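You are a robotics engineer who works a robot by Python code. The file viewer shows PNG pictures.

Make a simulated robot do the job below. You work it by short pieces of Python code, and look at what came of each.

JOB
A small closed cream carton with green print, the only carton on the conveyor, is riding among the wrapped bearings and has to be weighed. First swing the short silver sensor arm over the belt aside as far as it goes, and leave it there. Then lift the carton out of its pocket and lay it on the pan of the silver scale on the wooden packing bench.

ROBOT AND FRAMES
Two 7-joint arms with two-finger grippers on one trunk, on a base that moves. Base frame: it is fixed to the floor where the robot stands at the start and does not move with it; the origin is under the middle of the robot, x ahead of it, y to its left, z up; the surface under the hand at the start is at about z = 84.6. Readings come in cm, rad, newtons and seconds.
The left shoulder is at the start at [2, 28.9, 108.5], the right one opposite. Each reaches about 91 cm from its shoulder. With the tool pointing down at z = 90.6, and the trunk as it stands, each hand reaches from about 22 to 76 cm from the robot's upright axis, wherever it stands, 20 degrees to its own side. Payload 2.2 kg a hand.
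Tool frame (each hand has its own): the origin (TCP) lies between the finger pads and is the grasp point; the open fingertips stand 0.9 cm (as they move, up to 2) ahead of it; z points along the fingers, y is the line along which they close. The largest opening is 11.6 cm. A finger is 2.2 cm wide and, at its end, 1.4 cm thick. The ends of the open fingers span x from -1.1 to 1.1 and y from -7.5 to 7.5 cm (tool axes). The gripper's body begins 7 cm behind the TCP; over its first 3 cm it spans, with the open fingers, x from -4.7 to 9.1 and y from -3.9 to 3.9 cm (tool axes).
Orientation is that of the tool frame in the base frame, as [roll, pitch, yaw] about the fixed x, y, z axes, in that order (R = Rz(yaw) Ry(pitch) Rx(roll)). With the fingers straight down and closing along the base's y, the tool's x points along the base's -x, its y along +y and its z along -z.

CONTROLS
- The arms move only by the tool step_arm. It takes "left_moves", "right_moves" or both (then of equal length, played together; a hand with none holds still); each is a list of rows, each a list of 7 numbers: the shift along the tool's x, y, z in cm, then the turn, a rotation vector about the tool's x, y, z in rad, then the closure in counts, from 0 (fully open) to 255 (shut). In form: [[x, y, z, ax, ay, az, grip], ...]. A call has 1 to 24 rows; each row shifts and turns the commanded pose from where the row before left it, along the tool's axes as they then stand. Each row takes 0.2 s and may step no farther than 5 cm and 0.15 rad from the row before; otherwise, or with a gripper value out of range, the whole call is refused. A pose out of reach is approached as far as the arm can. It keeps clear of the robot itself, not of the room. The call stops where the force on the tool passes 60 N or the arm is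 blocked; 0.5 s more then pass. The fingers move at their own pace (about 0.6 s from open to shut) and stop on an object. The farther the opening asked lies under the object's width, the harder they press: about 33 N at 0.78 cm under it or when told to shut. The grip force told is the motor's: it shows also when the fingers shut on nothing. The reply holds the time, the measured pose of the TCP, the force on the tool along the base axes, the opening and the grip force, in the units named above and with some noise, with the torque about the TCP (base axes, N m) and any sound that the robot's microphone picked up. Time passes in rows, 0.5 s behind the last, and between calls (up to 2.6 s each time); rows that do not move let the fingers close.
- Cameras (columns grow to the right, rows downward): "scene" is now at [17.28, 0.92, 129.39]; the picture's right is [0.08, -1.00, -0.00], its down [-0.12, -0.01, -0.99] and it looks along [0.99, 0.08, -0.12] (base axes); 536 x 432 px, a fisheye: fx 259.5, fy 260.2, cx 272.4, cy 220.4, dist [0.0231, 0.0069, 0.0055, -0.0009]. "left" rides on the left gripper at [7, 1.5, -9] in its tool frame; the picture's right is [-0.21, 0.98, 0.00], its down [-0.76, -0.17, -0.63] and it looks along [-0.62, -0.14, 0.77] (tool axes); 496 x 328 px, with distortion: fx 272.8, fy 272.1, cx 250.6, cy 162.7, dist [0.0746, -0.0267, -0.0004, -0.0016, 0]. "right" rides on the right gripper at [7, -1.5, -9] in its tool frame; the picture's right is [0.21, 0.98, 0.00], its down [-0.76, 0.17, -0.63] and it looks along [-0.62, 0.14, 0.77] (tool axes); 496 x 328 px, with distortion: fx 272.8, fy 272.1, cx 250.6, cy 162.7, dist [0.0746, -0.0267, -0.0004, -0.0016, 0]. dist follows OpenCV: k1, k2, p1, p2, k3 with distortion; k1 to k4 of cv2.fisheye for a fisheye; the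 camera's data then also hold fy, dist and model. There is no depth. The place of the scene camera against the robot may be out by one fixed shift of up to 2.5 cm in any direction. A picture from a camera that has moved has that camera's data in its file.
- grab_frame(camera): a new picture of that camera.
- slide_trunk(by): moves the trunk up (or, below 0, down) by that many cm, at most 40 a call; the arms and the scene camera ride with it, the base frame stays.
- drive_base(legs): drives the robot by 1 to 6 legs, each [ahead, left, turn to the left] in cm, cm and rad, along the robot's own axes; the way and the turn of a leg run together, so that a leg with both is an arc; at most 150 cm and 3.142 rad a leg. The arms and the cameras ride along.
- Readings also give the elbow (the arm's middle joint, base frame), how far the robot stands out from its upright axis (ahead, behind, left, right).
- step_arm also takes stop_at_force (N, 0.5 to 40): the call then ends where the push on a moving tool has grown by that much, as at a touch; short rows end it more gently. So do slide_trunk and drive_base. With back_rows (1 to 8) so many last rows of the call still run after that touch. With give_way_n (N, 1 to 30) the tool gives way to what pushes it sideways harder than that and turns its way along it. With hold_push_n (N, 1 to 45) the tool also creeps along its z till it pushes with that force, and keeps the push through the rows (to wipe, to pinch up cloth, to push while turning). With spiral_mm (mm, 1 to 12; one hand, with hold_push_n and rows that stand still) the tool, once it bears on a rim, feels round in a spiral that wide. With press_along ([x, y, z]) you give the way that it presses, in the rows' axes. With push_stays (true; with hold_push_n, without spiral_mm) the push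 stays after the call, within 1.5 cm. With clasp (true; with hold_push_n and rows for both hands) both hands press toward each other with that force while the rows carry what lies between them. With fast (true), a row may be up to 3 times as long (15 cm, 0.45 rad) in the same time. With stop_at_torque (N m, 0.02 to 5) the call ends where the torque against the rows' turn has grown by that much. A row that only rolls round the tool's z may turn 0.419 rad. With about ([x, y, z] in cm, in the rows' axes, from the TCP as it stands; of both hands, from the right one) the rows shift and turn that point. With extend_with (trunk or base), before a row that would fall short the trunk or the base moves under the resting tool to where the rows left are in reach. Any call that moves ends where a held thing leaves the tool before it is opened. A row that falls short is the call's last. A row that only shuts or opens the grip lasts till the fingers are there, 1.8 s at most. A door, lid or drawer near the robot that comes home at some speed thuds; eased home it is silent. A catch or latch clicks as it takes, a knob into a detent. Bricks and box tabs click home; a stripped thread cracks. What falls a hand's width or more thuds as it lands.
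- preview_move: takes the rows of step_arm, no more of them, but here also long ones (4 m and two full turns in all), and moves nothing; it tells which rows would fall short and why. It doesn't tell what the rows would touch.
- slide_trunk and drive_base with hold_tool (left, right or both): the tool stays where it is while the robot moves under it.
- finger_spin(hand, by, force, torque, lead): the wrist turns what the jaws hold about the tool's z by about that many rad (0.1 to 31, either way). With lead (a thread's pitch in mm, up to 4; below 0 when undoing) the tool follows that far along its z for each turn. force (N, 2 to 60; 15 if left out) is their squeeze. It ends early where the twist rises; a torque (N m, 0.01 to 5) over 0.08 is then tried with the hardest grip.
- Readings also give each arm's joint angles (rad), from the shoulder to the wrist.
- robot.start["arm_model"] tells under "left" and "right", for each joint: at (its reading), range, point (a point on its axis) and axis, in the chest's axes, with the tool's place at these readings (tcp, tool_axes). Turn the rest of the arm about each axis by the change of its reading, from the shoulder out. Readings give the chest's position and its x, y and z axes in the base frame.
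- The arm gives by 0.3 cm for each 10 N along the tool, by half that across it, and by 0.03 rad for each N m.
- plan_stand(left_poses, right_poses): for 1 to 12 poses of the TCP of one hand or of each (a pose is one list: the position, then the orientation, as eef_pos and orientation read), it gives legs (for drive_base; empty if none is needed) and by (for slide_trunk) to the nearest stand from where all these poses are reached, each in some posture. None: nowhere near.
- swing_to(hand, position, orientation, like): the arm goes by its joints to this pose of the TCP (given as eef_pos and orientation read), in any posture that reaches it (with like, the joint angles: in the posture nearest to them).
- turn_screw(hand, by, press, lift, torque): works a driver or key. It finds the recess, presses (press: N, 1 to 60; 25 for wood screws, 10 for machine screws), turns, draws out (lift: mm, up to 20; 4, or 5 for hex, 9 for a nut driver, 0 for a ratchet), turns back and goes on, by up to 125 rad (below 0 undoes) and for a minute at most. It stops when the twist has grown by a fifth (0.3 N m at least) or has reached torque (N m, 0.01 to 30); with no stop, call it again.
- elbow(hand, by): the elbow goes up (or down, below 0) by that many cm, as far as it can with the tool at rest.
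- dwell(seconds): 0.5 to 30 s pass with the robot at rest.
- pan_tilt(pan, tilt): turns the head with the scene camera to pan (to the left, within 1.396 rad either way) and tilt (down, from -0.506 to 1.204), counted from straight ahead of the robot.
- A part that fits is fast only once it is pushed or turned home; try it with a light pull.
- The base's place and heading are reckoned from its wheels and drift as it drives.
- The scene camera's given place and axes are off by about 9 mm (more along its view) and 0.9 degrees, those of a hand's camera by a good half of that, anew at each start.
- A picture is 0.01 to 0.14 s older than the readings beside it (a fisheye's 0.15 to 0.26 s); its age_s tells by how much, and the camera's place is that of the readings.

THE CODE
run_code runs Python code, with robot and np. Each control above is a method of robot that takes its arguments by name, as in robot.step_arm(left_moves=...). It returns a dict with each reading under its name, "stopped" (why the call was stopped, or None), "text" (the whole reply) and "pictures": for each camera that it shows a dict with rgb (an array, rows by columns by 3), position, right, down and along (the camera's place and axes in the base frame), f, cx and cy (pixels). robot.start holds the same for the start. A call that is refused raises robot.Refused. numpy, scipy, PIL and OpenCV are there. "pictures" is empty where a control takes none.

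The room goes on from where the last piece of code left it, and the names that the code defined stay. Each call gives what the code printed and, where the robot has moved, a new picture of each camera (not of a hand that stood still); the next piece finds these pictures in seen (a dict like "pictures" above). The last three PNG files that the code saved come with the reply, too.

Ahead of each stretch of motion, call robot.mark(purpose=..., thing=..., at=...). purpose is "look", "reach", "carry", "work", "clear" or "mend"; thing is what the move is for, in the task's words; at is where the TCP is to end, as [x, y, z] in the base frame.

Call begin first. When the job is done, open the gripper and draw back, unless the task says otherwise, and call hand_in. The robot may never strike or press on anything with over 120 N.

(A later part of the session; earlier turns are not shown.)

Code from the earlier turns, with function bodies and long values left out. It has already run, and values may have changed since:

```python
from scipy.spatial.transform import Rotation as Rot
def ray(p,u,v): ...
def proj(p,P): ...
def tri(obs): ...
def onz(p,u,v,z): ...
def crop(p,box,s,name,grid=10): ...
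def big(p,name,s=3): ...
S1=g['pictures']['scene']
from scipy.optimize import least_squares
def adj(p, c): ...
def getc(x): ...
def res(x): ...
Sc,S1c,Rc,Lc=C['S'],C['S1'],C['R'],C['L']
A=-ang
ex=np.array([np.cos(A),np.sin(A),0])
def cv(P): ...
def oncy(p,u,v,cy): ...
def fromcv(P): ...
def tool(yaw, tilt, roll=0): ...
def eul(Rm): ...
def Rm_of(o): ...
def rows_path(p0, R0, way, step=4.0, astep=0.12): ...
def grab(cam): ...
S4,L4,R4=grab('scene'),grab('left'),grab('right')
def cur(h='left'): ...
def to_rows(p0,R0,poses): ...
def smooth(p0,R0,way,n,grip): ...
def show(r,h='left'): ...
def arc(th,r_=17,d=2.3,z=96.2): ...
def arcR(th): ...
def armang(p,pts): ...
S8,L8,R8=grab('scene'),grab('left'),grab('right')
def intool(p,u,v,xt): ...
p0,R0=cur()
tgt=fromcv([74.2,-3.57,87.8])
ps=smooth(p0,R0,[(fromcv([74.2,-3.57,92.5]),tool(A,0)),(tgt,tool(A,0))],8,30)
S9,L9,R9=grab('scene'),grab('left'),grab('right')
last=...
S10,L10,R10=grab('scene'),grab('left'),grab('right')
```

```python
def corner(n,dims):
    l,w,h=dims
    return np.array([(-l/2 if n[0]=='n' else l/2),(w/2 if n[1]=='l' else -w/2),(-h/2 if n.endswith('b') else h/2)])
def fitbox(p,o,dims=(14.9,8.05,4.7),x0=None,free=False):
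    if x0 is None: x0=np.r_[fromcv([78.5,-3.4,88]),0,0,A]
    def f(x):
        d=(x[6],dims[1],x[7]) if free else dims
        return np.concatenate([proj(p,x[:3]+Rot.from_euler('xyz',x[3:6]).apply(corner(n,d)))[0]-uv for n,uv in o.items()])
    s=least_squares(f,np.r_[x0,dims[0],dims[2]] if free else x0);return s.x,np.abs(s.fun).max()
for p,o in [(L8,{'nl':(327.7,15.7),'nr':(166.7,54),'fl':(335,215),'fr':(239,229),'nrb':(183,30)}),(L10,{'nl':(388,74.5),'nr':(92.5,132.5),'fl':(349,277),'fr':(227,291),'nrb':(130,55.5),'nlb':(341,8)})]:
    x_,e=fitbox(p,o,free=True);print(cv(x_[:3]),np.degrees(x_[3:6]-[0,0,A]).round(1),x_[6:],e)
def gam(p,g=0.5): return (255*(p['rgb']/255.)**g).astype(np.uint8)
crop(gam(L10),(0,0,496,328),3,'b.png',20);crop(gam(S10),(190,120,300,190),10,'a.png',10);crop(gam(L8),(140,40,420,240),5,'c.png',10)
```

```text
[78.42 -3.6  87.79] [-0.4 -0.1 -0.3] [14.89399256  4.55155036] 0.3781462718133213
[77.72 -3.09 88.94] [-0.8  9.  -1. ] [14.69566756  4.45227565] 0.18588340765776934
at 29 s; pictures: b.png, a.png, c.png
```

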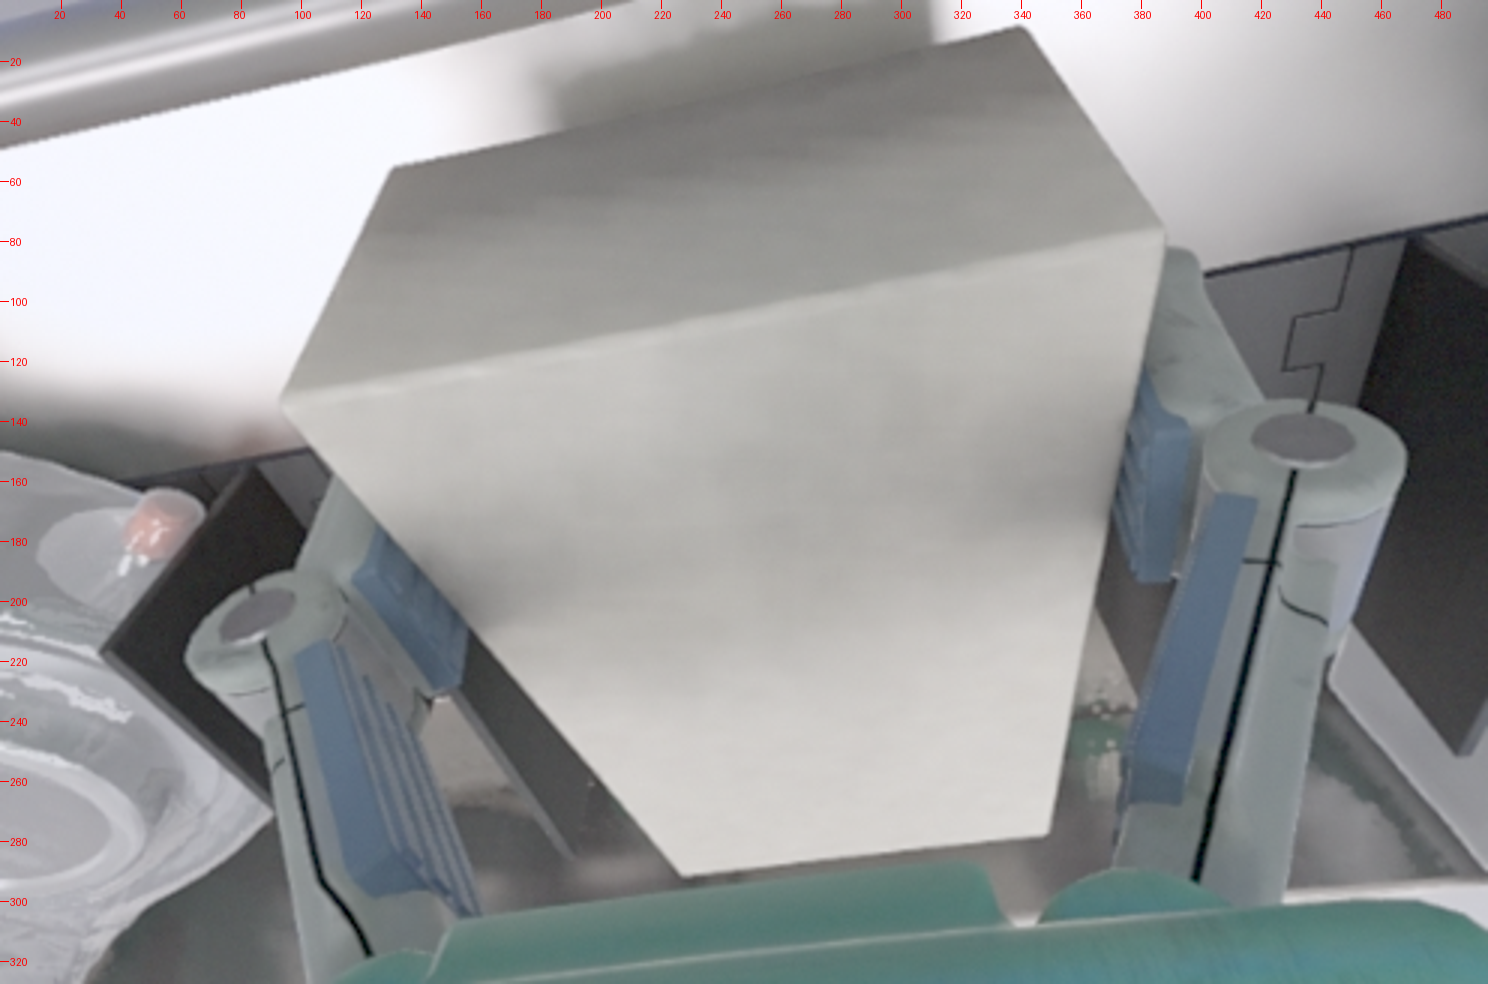

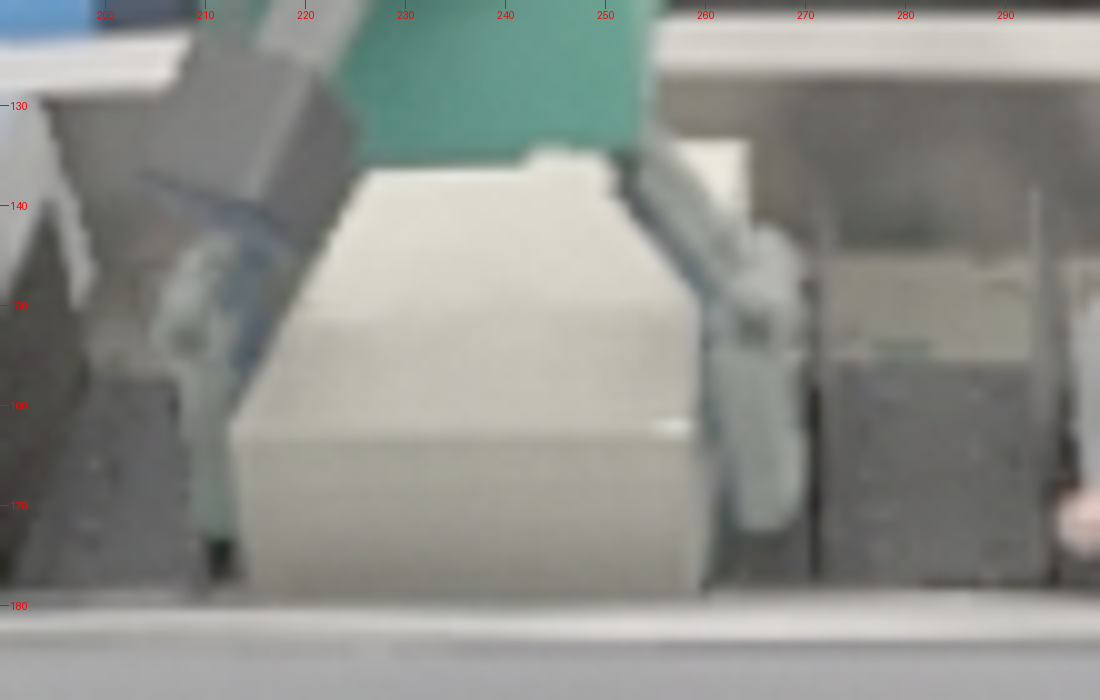

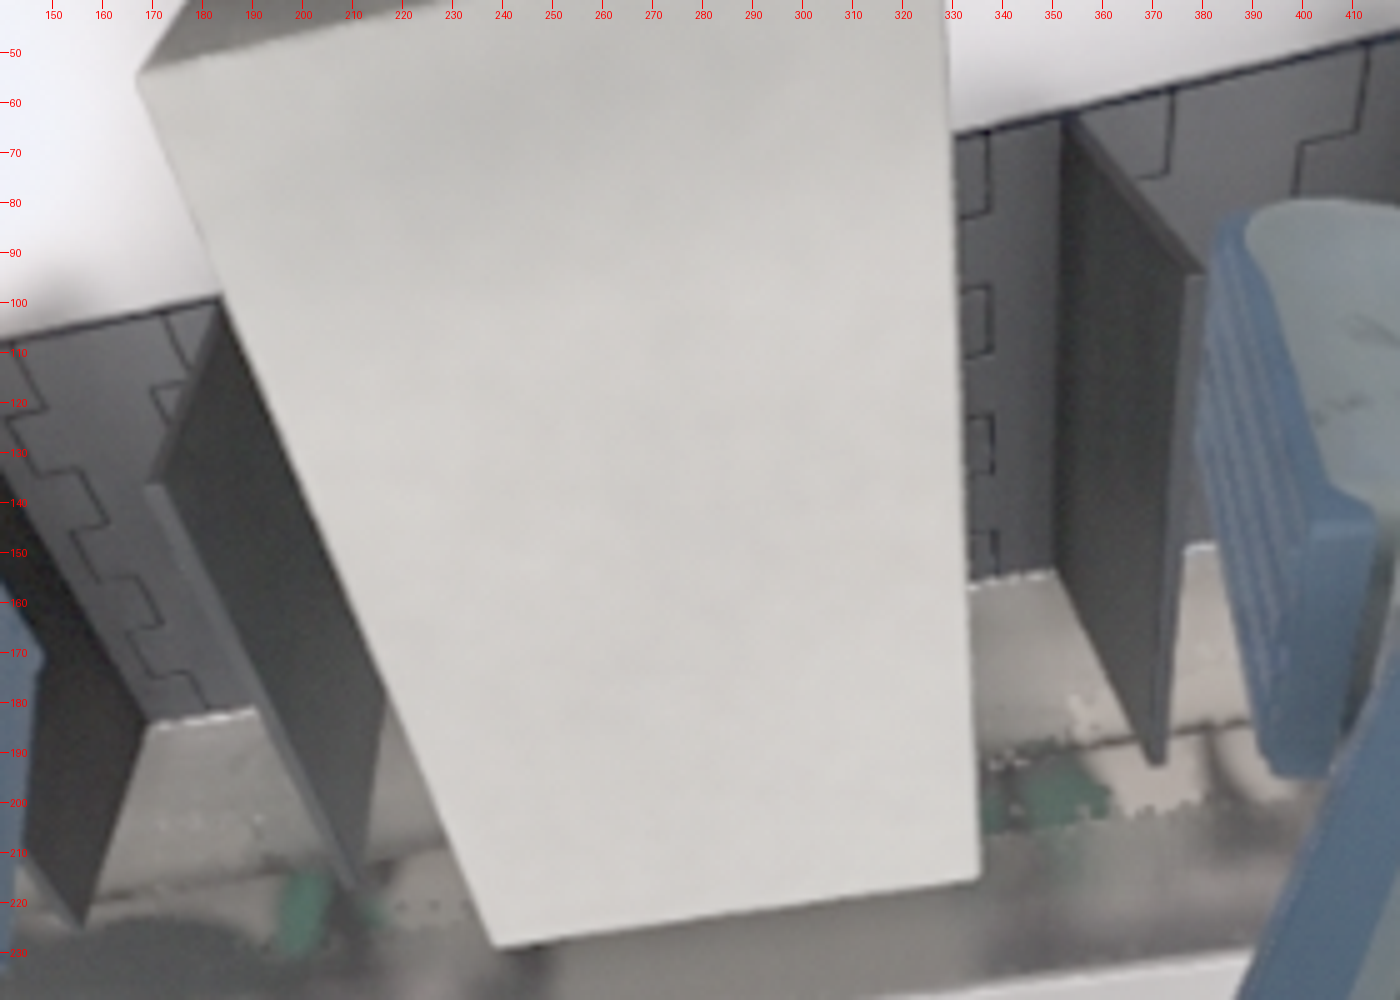

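```python
for z in (90.2,90.6): print(z,[cv(onz(p,u,v,z)) for p,u,v in [(L8,0,37.5),(L8,155,0),(L10,0,49),(L10,210,0),(L9,0,54),(L9,234,0)]])
print('dividers inner',[cv(onz(L8,u,v,90.05)) for u,v in [(172,135.7),(376,94.5),(212.5,217),(369.3,192.5)]])
def oncx(p,u,v,cx):
    o,d=ray(p,u,v);return cv(o+d*(cx-o@ex)/(d@ex))
print('scene: finger outer',oncx(S10,269.9,166,74),oncx(S10,208.3,168,73.7),'div',oncx(S10,271.2,165,75.7),oncx(S4,208,161,75.7))
```

```text
90.2 [array([ 68.61, -14.86,  90.2 ]), array([68.65, -7.05, 90.2 ]), array([68.61, -9.57, 90.2 ]), array([68.63, -3.07, 90.2 ]), array([68.66, -7.89, 90.2 ]), array([68.68, -2.38, 90.2 ])]
90.6 [array([ 68.58, -14.52,  90.6 ]), array([68.61, -6.92, 90.6 ]), array([68.56, -9.21, 90.6 ]), array([68.58, -3.02, 90.6 ]), array([68.6 , -7.52, 90.6 ]), array([68.62, -2.34, 90.6 ])]
dividers inner [array([75.66, -9.37, 90.05]), array([75.63,  2.94, 90.05]), array([83.9 , -9.37, 90.05]), array([83.73,  2.97, 90.05])]
scene: finger outer [74.   -9.21 90.01] [73.7   2.73 89.91] div [75.7  -9.43 89.04] [75.7   3.1  90.22]
at 29 s; pictures: none, as the robot has not moved
```

```python
robot.mark(purpose="mend",thing="cream carton",at=list(map(float,fromcv([77.6,-3.21,89.9]))))
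rows=[[0.15,0,0.5,0,0,0,255],[0.25,0,0.7,0,0,0,255],[0.15,0,0.6,0,0,0,255],[0,0,0.3,0,0,0,255],[0,0,0,0,0,0,45],[0,0,-0.5,0,0,0,45],[0,0,-0.9,0,0,0,45],[-0.2,0,-0.6,0,0,0,62]]
last=robot.step_arm(left_moves=rows);show(last)
S11,L11,R11=grab('scene'),grab('left'),grab('right')
crop(gam(L11,.6),(0,0,496,328),3,'b.png',20);crop(gam(S11),(190,120,300,190),10,'a.png',10);crop(R11,(320,60,496,260),5,'c.png',10)
```

```text
stopped: None t 32.2
tcp [72.6, -14.17, 89.74] cv [73.9  -3.26 89.74] [-3.14, -0.003, 2.996] F [1.0, -0.7, 0.7] M [-0.03, -0.02, -0.02] open 8.69 0.1
q [2.313, -0.246, 0.351, 1.415, -0.129, -0.878, 0.501] elbow [49.9, 2.8, 129.99] chest [17.82, -12.08, 108.39] base [17.23, -11.79, -0.147]
{"left joints allow a turn about the tool's z of": [4.014, -0.349]}
at 32 s; pictures: scene, left, b.png, a.png, c.png
```

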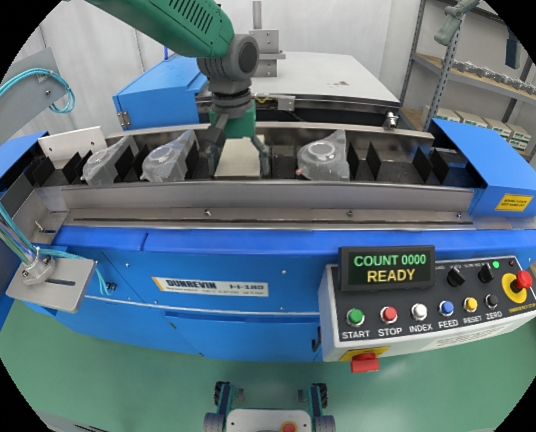

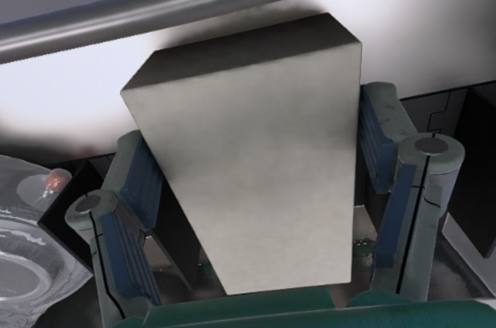

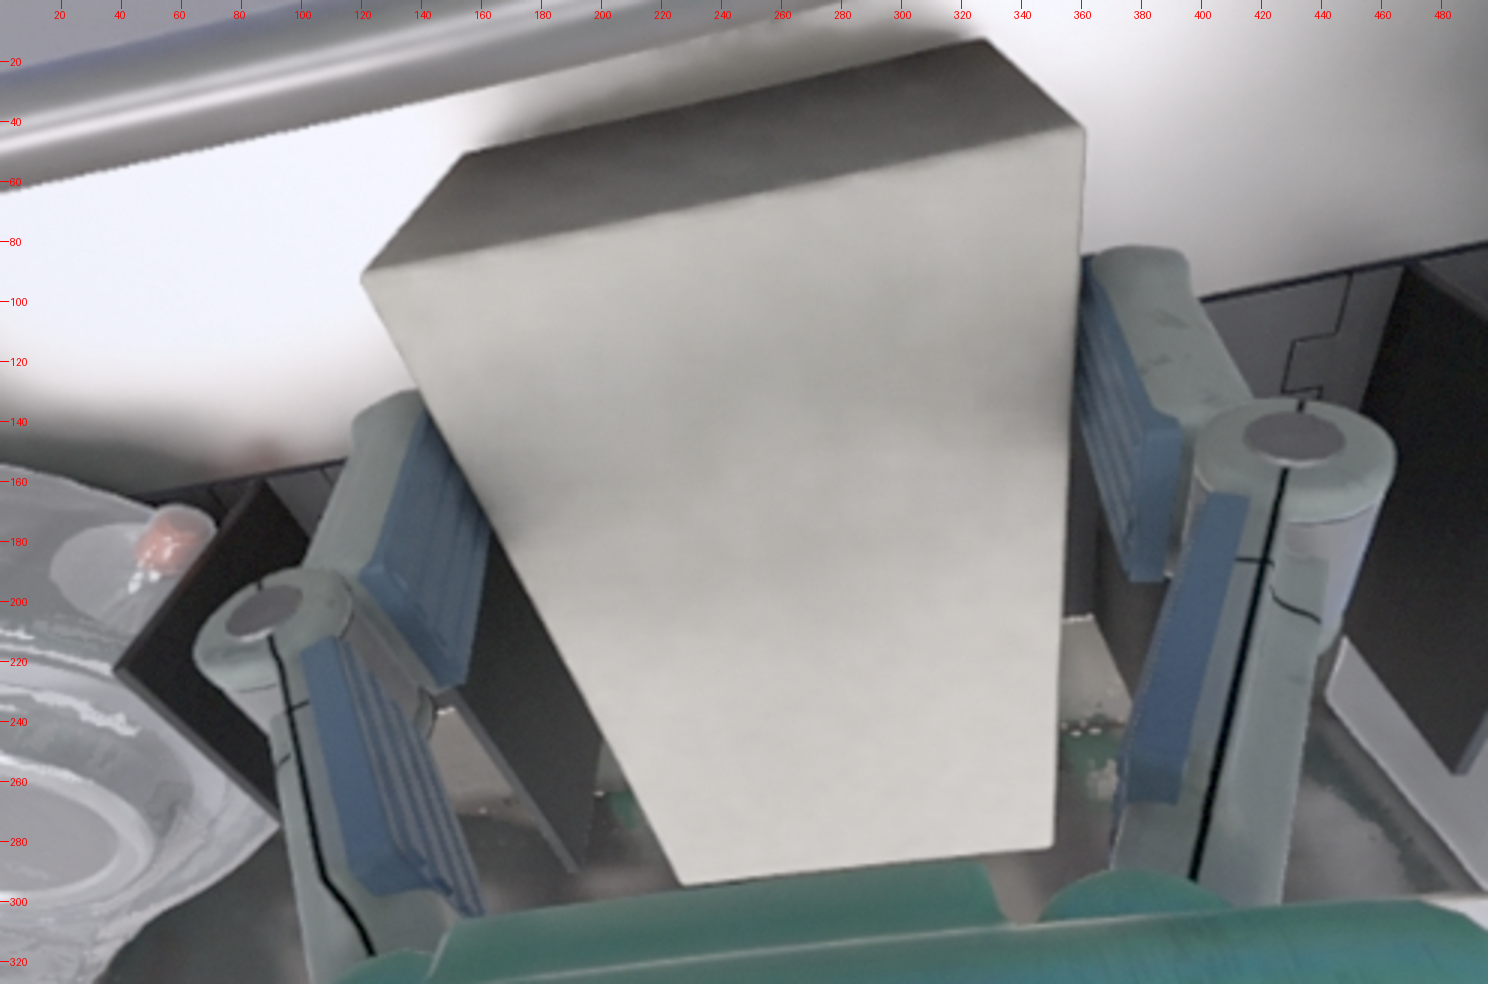

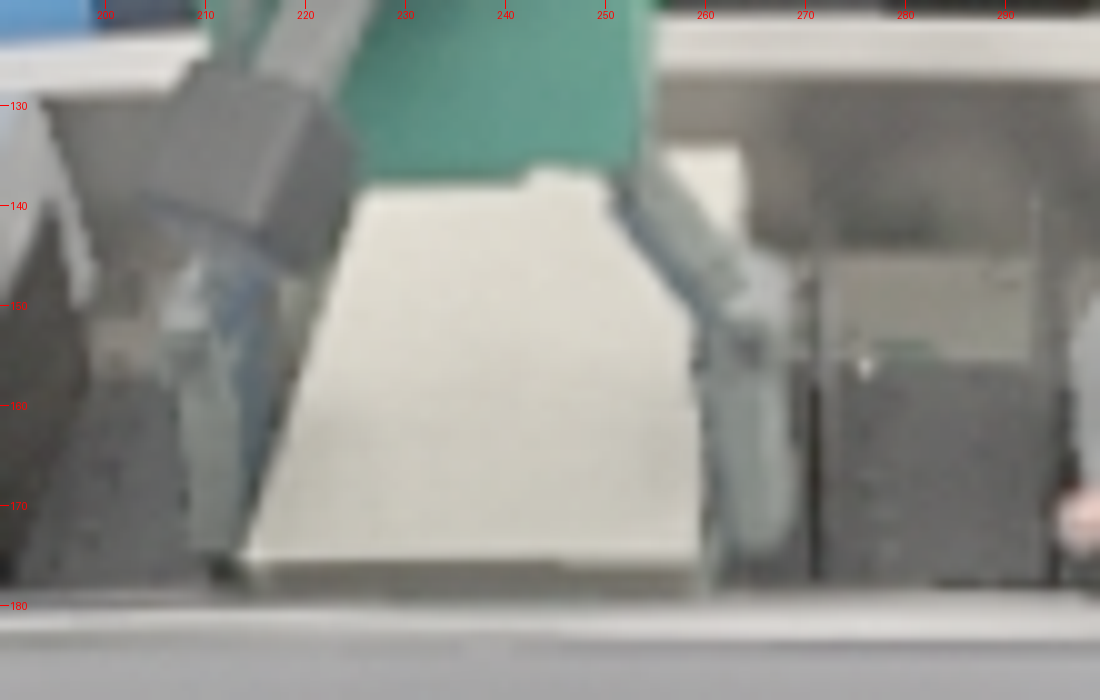

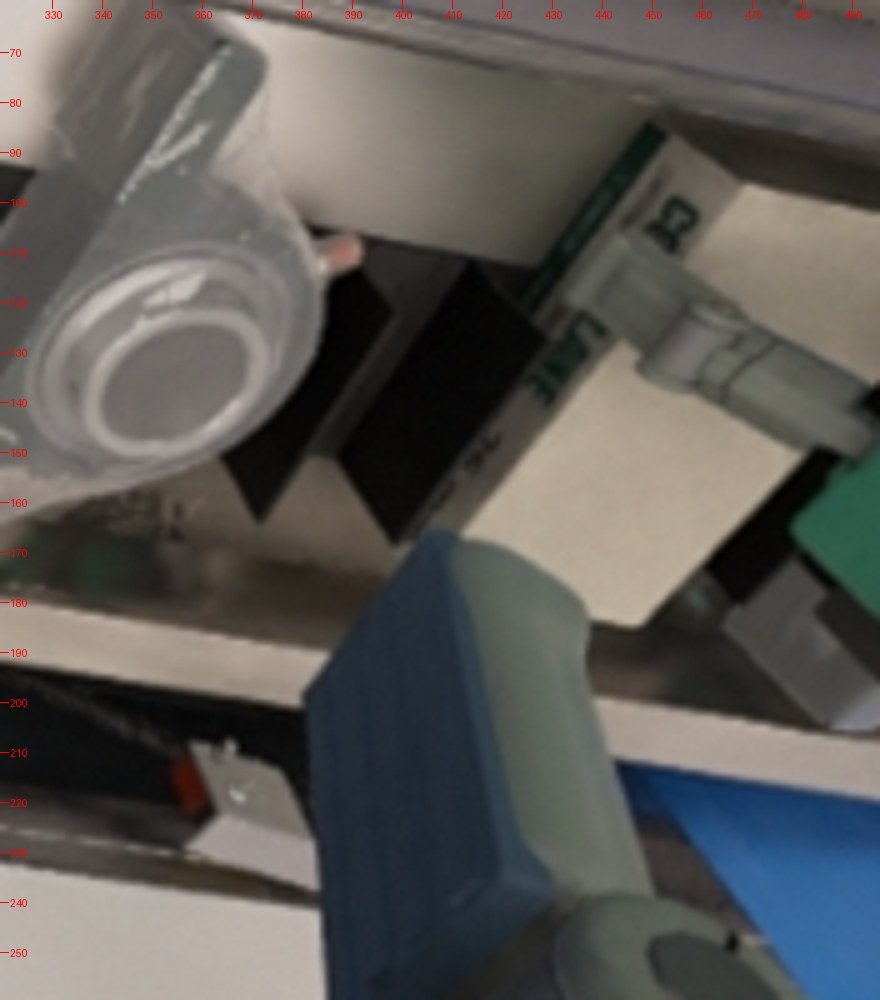

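```python
xb,e=fitbox(L11,{'nl':(361.3,42),'nr':(119.5,91),'fl':(350.5,282),'fr':(227,294.5),'nrb':(154,51),'nlb':(328,12)},free=True);print(cv(xb[:3]),np.degrees(xb[3:6]-[0,0,A]).round(1),xb[6:],e)
p0,R0=cur()
dx=cv(xb[:3])[0]-cv(p0)[0]; print(dx)
assert 3<dx<4.5
robot.mark(purpose="mend",thing="cream carton",at=list(map(float,p0+dx*ex)))
rows=[[-dx*w,0,0,0,0,0,62] for w in (0.1,0.15,0.2,0.2,0.2,0.15)]
last=robot.step_arm(left_moves=rows,stop_at_force=5);show(last)
if not last['stopped']:
    last=robot.step_arm(left_moves=[[0,0,0,0,0,0,255]]*2);show(last)
S12,L12,R12=grab('scene'),grab('left'),grab('right')
crop(gam(L12,.6),(0,0,496,328),3,'b.png',20);crop(gam(S12),(190,120,300,190),10,'a.png',10);crop(R12,(320,60,496,260),5,'c.png',10)
```

```text
[77.65 -3.15 87.71] [-0.4 -0.5 -0.7] [14.74601471  4.5154864 ] 0.2496741431238121
3.75
stopped: None t 34.1
tcp [76.17, -14.77, 89.88] cv [77.52 -3.33 89.88] [-3.14, -0.004, 2.996] F [0.1, 0.1, 0.3] M [0.0, -0.02, 0.02] open 8.69 0.0
q [2.222, -0.246, 0.325, 1.239, -0.138, -0.969, 0.471] elbow [51.64, 2.16, 127.5] chest [17.86, -12.09, 108.39] base [17.22, -11.78, -0.147]
{"left joints allow a turn about the tool's z of": [4.014, -0.524]}
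stopped: None t 35.4
tcp [76.33, -14.67, 89.71] cv [77.66 -3.21 89.71] [-3.14, -0.001, 2.996] F [-0.5, 0.0, 1.1] M [0.12, 0.04, 0.0] open 8.28 33.0
q [2.222, -0.248, 0.326, 1.239, -0.138, -0.967, 0.471] elbow [51.97, 2.28, 127.45] chest [17.81, -12.09, 108.39] base [17.23, -11.79, -0.147]
{'left_mean force': [-0.67, -0.36, 0.78], 'right_mean force': [-0.02, -0.02, 0.13], "left joints allow a turn about the tool's z of": [4.014, -0.524]}
at 35 s; pictures: scene, left, b.png, a.png, c.png
```

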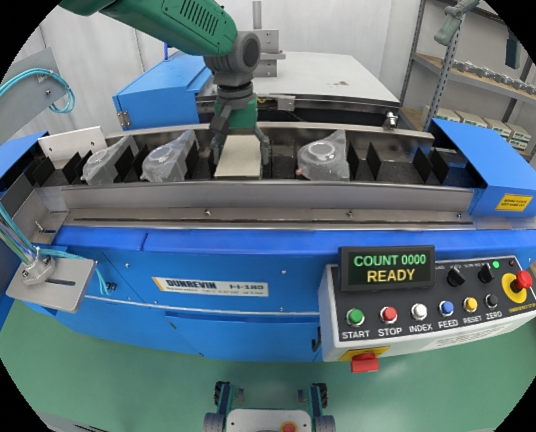

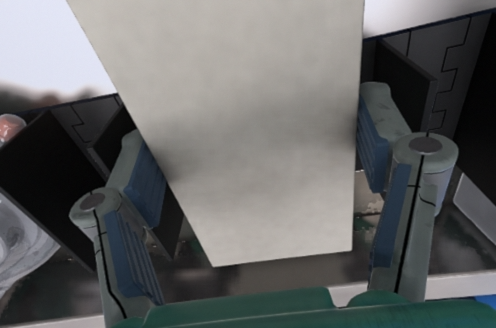

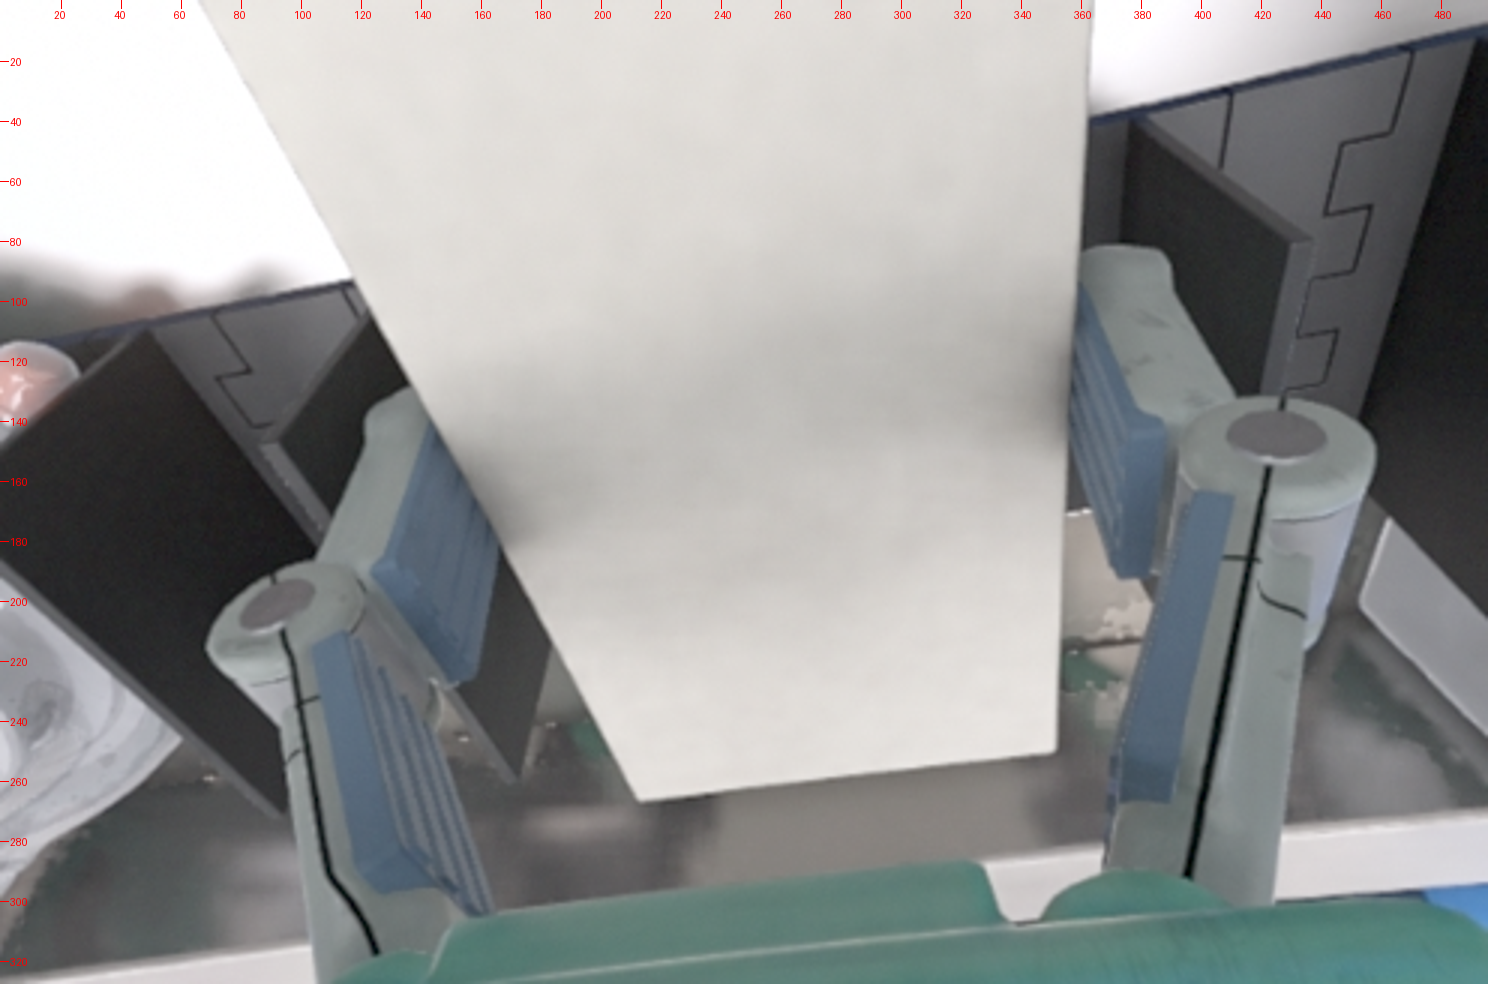

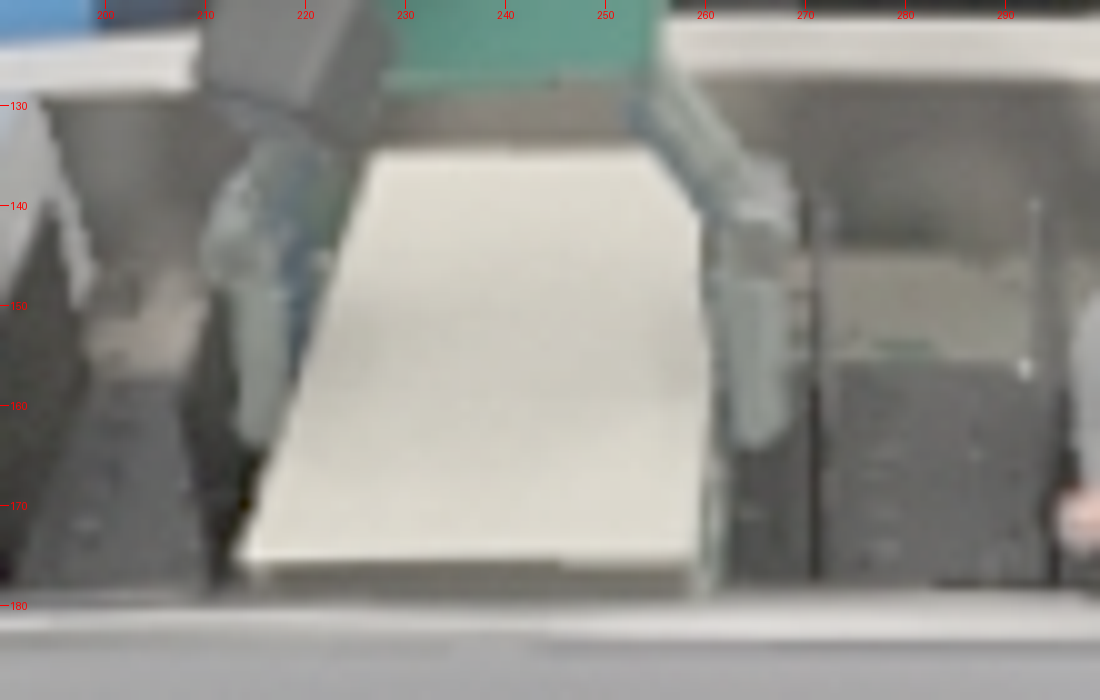

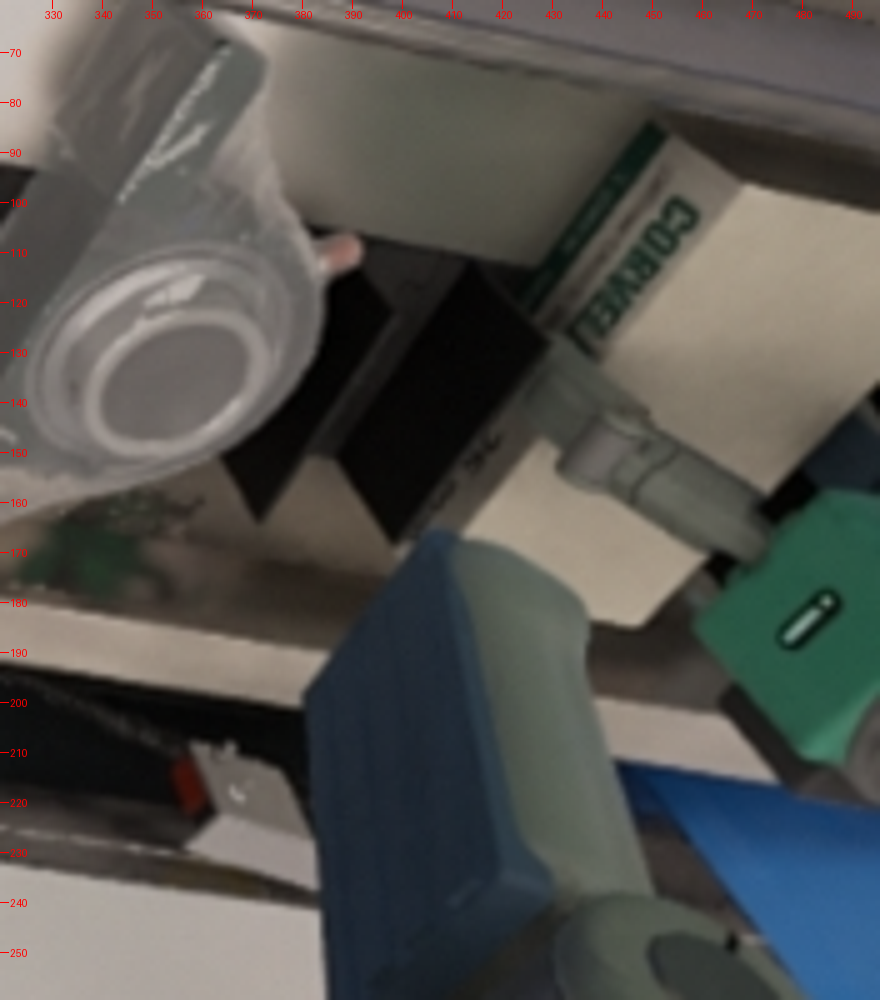

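```python
robot.mark(purpose="carry",thing="cream carton",at=list(map(float,fromcv([77.6,-3.2,93.2]))))
last=robot.step_arm(left_moves=[[0,0,-d,0,0,0,255] for d in (0.25,0.6,0.9,0.9,0.6,0.25)]);show(last)
S13,L13,R13=grab('scene'),grab('left'),grab('right')
crop(gam(L13,.6),(0,0,496,328),3,'b.png',20);crop(gam(S13),(190,100,300,190),8,'a.png',10);crop(R13,(320,60,496,260),5,'c.png',10)
```

```text
stopped: None t 36.9
tcp [76.27, -14.68, 93.29] cv [77.6  -3.22 93.29] [-3.14, -0.004, 2.995] F [0.4, -0.5, -7.9] M [0.0, 0.04, 0.01] open 8.28 32.6
q [2.276, -0.237, 0.339, 1.227, -0.127, -1.035, 0.463] elbow [50.68, 2.53, 129.29] chest [18.02, -12.07, 108.3] base [17.23, -11.79, -0.147]
{"left joints allow a turn about the tool's z of": [3.84, -0.524]}
at 37 s; pictures: scene, left, b.png, a.png, c.png
```

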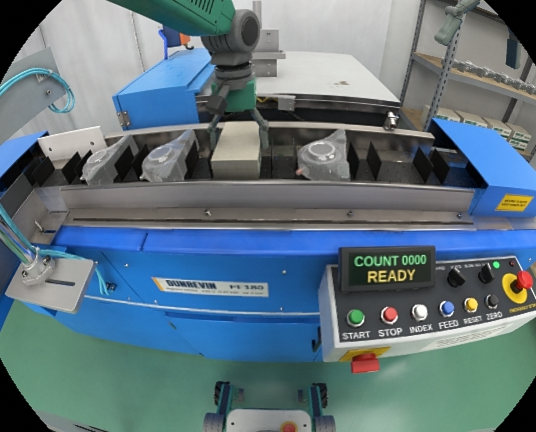

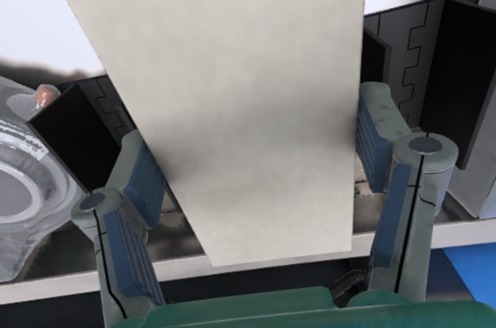

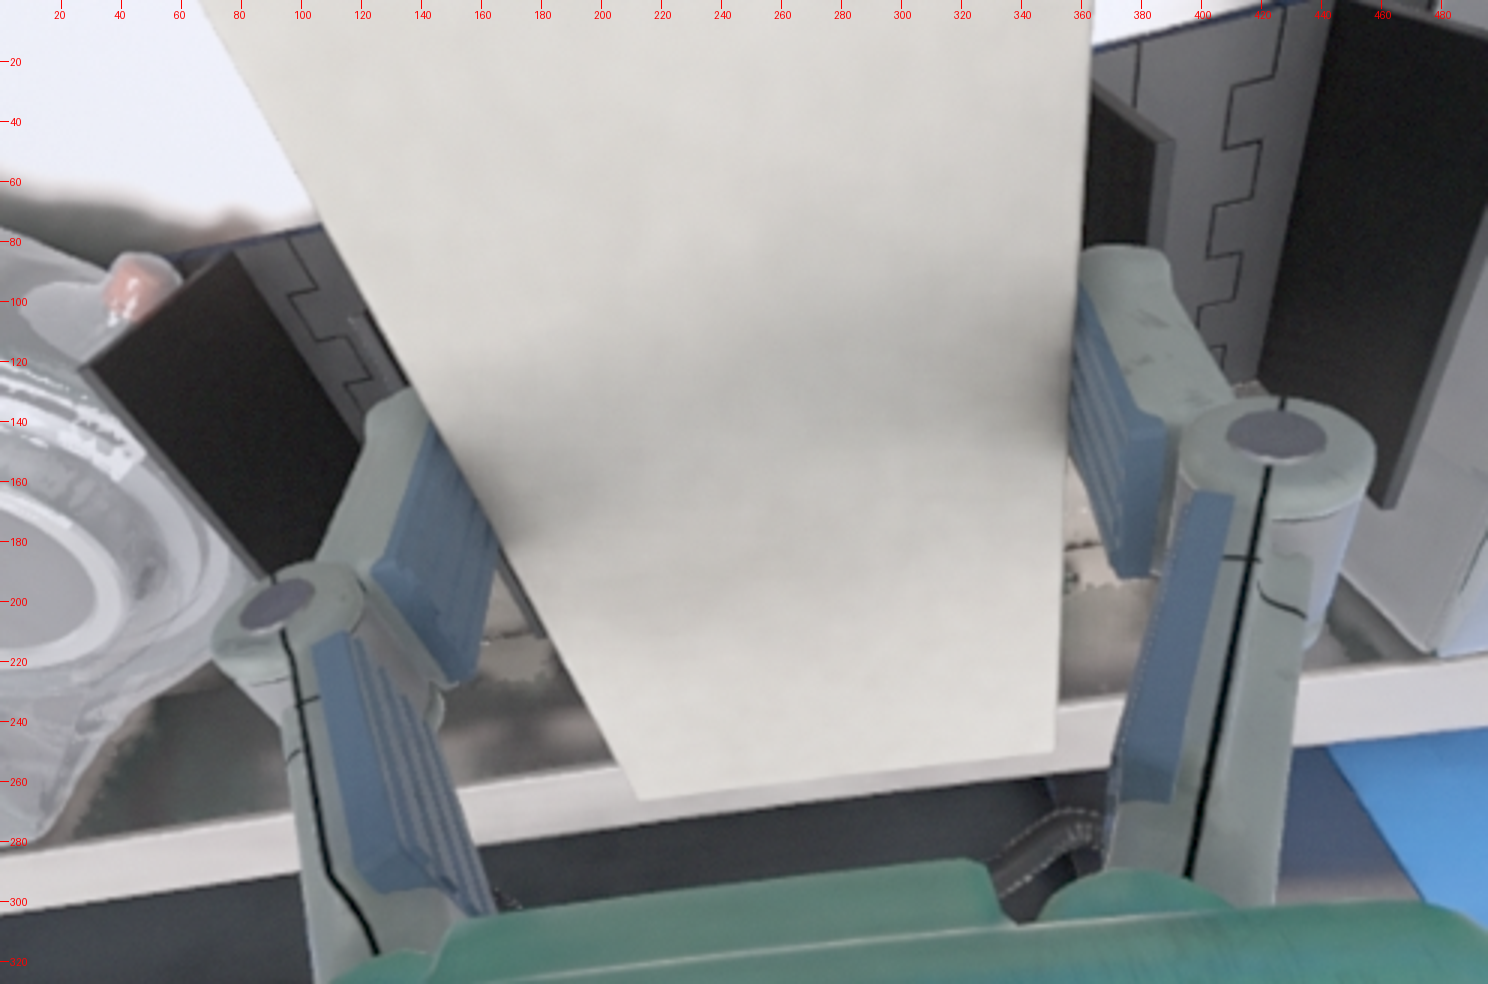

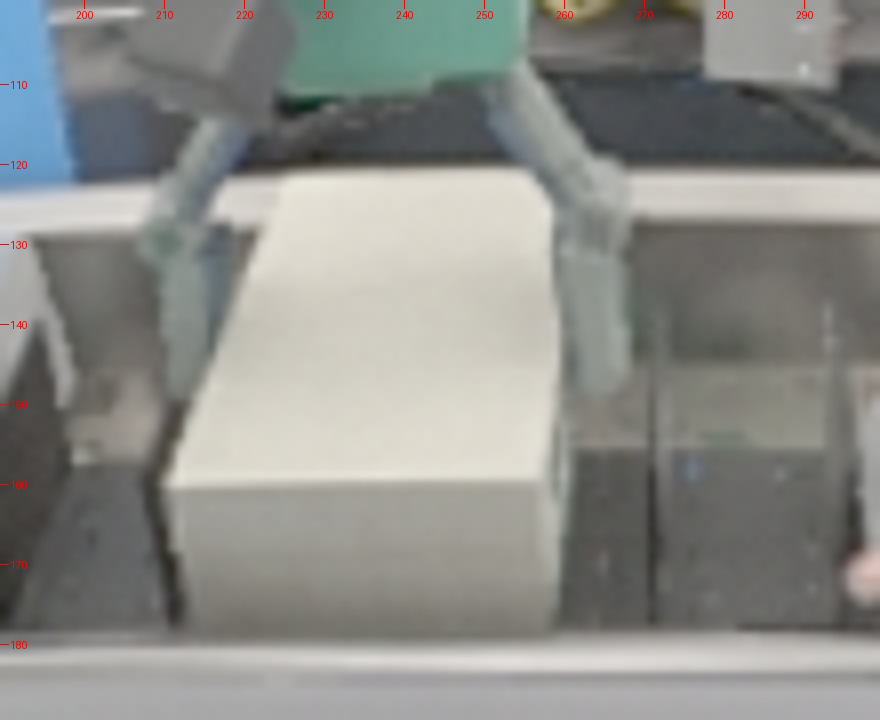

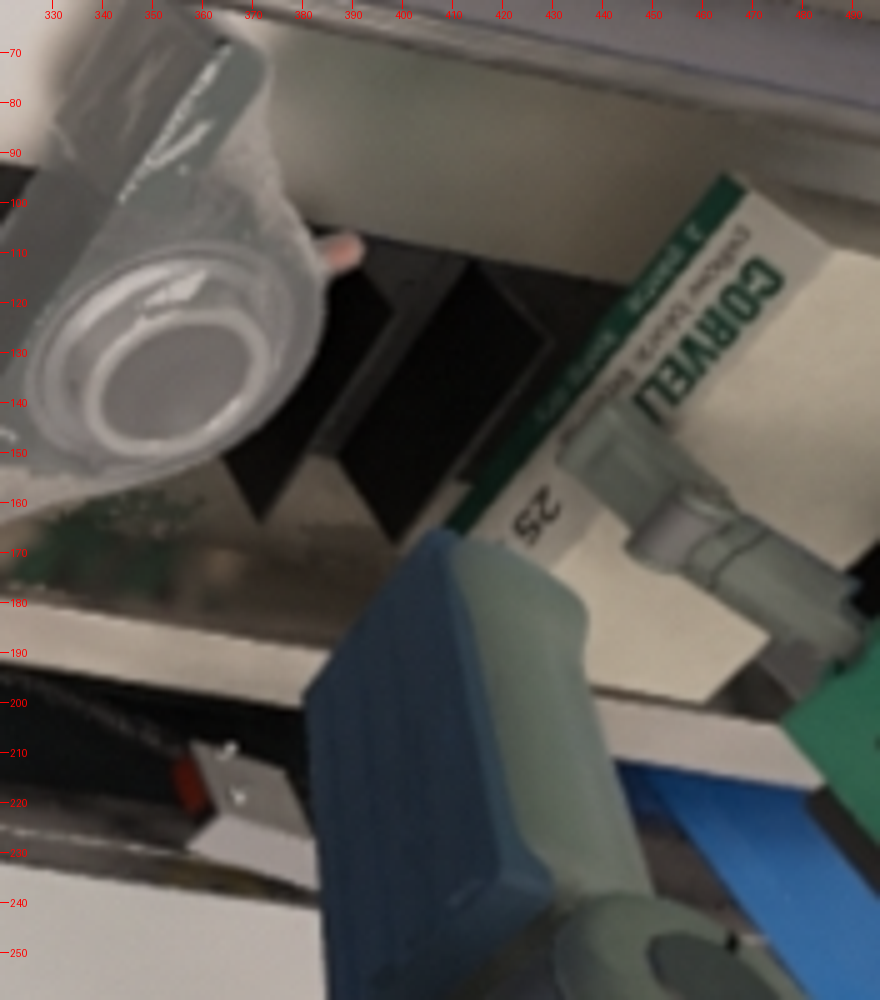

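```python
p0,R0=cur()
tgt=fromcv([67,3,109])
ps=smooth(p0,R0,[(fromcv([77.6,-3.2,98]),R0),(fromcv([75,-1.7,104]),R0),(tgt,R0)],12,255)
robot.mark(purpose="carry",thing="cream carton",at=list(map(float,tgt)))
last=robot.step_arm(left_moves=to_rows(p0,R0,ps));show(last);print(last['stands out'])
for z in (85,90,95): print(z,[cv(onz(S1c,u,v,z)) for u,v in [(213.5,172),(498.5,213.5),(466,183)]])
print('floor',[cv(onz(S1c,u,v,0)) for u,v in [(233,273),(475,314),(530,300),(217,238),(258,249)]])
print('machine end',cv(onz(S1c,223,241,85)),'panel end',cv(onz(S1c,240,277,83.5)))
S14,L14=grab('scene'),grab('left')
crop(S1,(190,120,300,300),6,'a.png',10);crop(S1,(416,130,536,330),5,'b.png',10)
```

```text
stopped: None t 39.6
tcp [66.73, -7.08, 109.15] cv [ 67.04   2.88 109.15] [-3.14, -0.003, 2.996] F [-0.7, 0.0, -8.3] M [0.02, 0.06, 0.0] open 8.28 32.3
q [2.751, -0.054, 0.408, 1.607, -0.115, -1.155, 0.449] elbow [39.61, 11.02, 140.69] chest [17.9, -11.96, 108.43] base [17.23, -11.78, -0.147]
{"left joints allow a turn about the tool's z of": [4.189, -1.396]}
[53.3, 30.7, 34.8, 37.3]
85 [array([ 136.5 , -177.19,   85.  ]), array([ -69.44, -172.3 ,   85.  ]), array([ -73.71, -266.92,   85.  ])]
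90 [array([ 120.2 , -156.11,   90.  ]), array([ -59.5 , -151.85,   90.  ]), array([ -63.24, -234.41,   90.  ])]
95 [array([ 103.9 , -135.04,   95.  ]), array([ -49.57, -131.4 ,   95.  ]), array([ -52.75, -201.91,   95.  ])]
floor [array([ 117.63, -169.55,    0.  ]), array([ -87.31, -185.98,   -0.  ]), array([-157.9 , -220.36,    0.  ]), array([ 172.09, -221.49,    0.  ]), array([ 118.76, -218.91,    0.  ])]
machine end [ 56.92 -76.98  85.  ] panel end [ 41.5  -62.67  83.5 ]
at 40 s; pictures: scene, left, a.png, b.png
```

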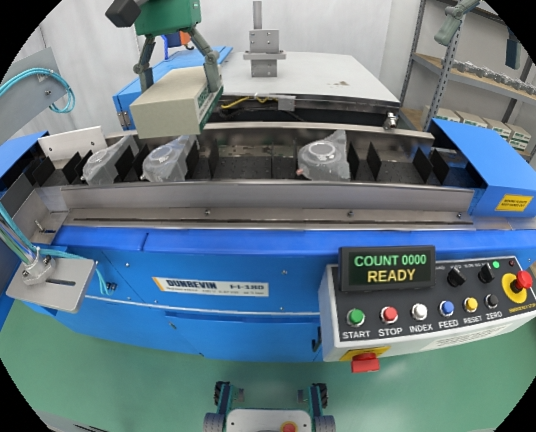

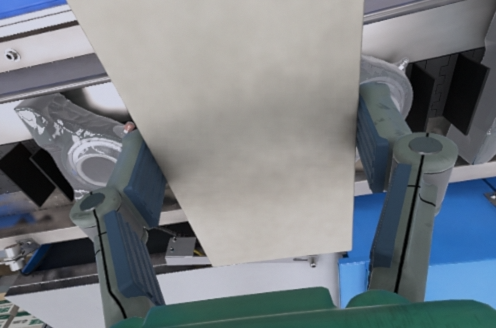

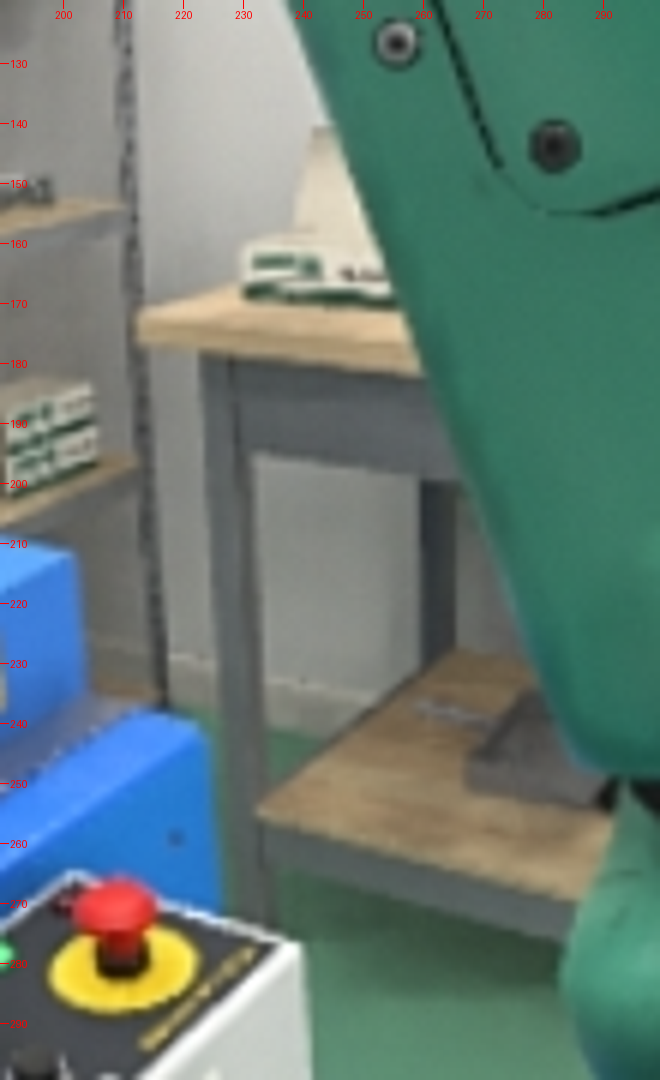

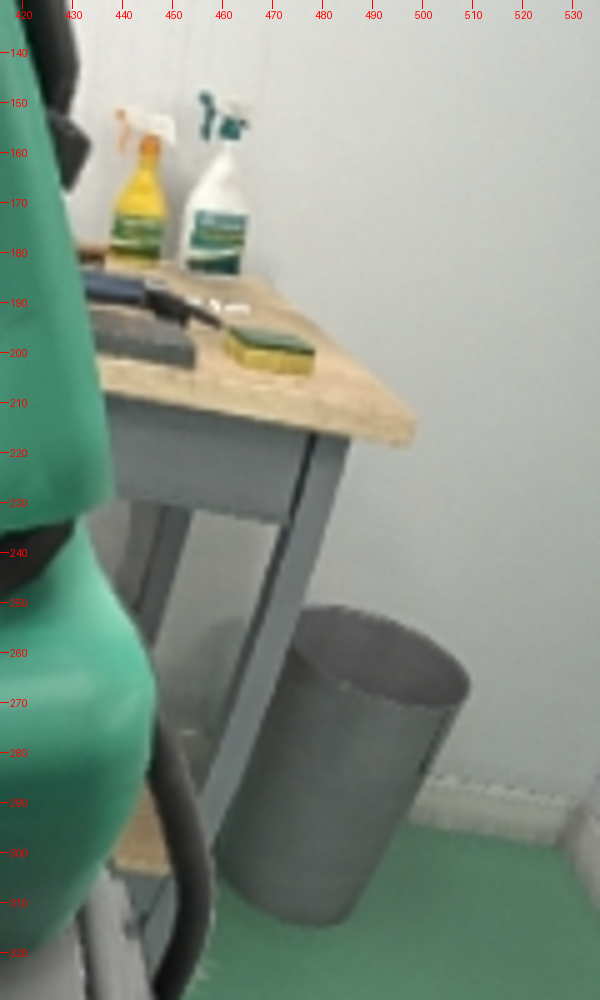

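```python
def leg_to(P,head):
    x0,y0,h0=last['robot x, y, heading'];th=head-h0
    D=np.array([P[0]-x0,P[1]-y0,0]);v=Rot.from_euler('z',-(h0+th/2)).apply(D)/np.sinc(th/2/np.pi)
    return [float(v[0]),float(v[1]),float(th)]
lg=leg_to(fromcv([1,-14,0]),A-np.pi/2);print(lg)
robot.mark(purpose="carry",thing="cream carton",at=list(map(float,fromcv([13,-62,109]))))
last=robot.drive_base(legs=[lg]);show(last)
S15,L15,R15=grab('scene'),grab('left'),grab('right')
crop(S15,(0,0,536,432),3,'a.png',20);crop(R15,(0,0,496,328),3,'b.png',20)
```

```text
[-10.135140102805703, -17.813081125322693, -1.572424768134204]
stopped: None t 44.0
tcp [6.16, -63.28, 109.14] cv [ 15.46 -61.67 109.14] [-3.139, 0.0, 1.46] F [0.3, 0.1, -8.1] M [0.04, -0.02, -0.02] open 8.28 32.3
q [2.752, -0.054, 0.408, 1.613, -0.115, -1.148, 0.449] elbow [22.88, -35.5, 140.77] chest [-0.38, -14.63, 108.39] base [-0.73, -14.68, -1.682]
{'cut short': 'leg 1'}
at 44 s; pictures: scene, right, left, a.png, b.png
```

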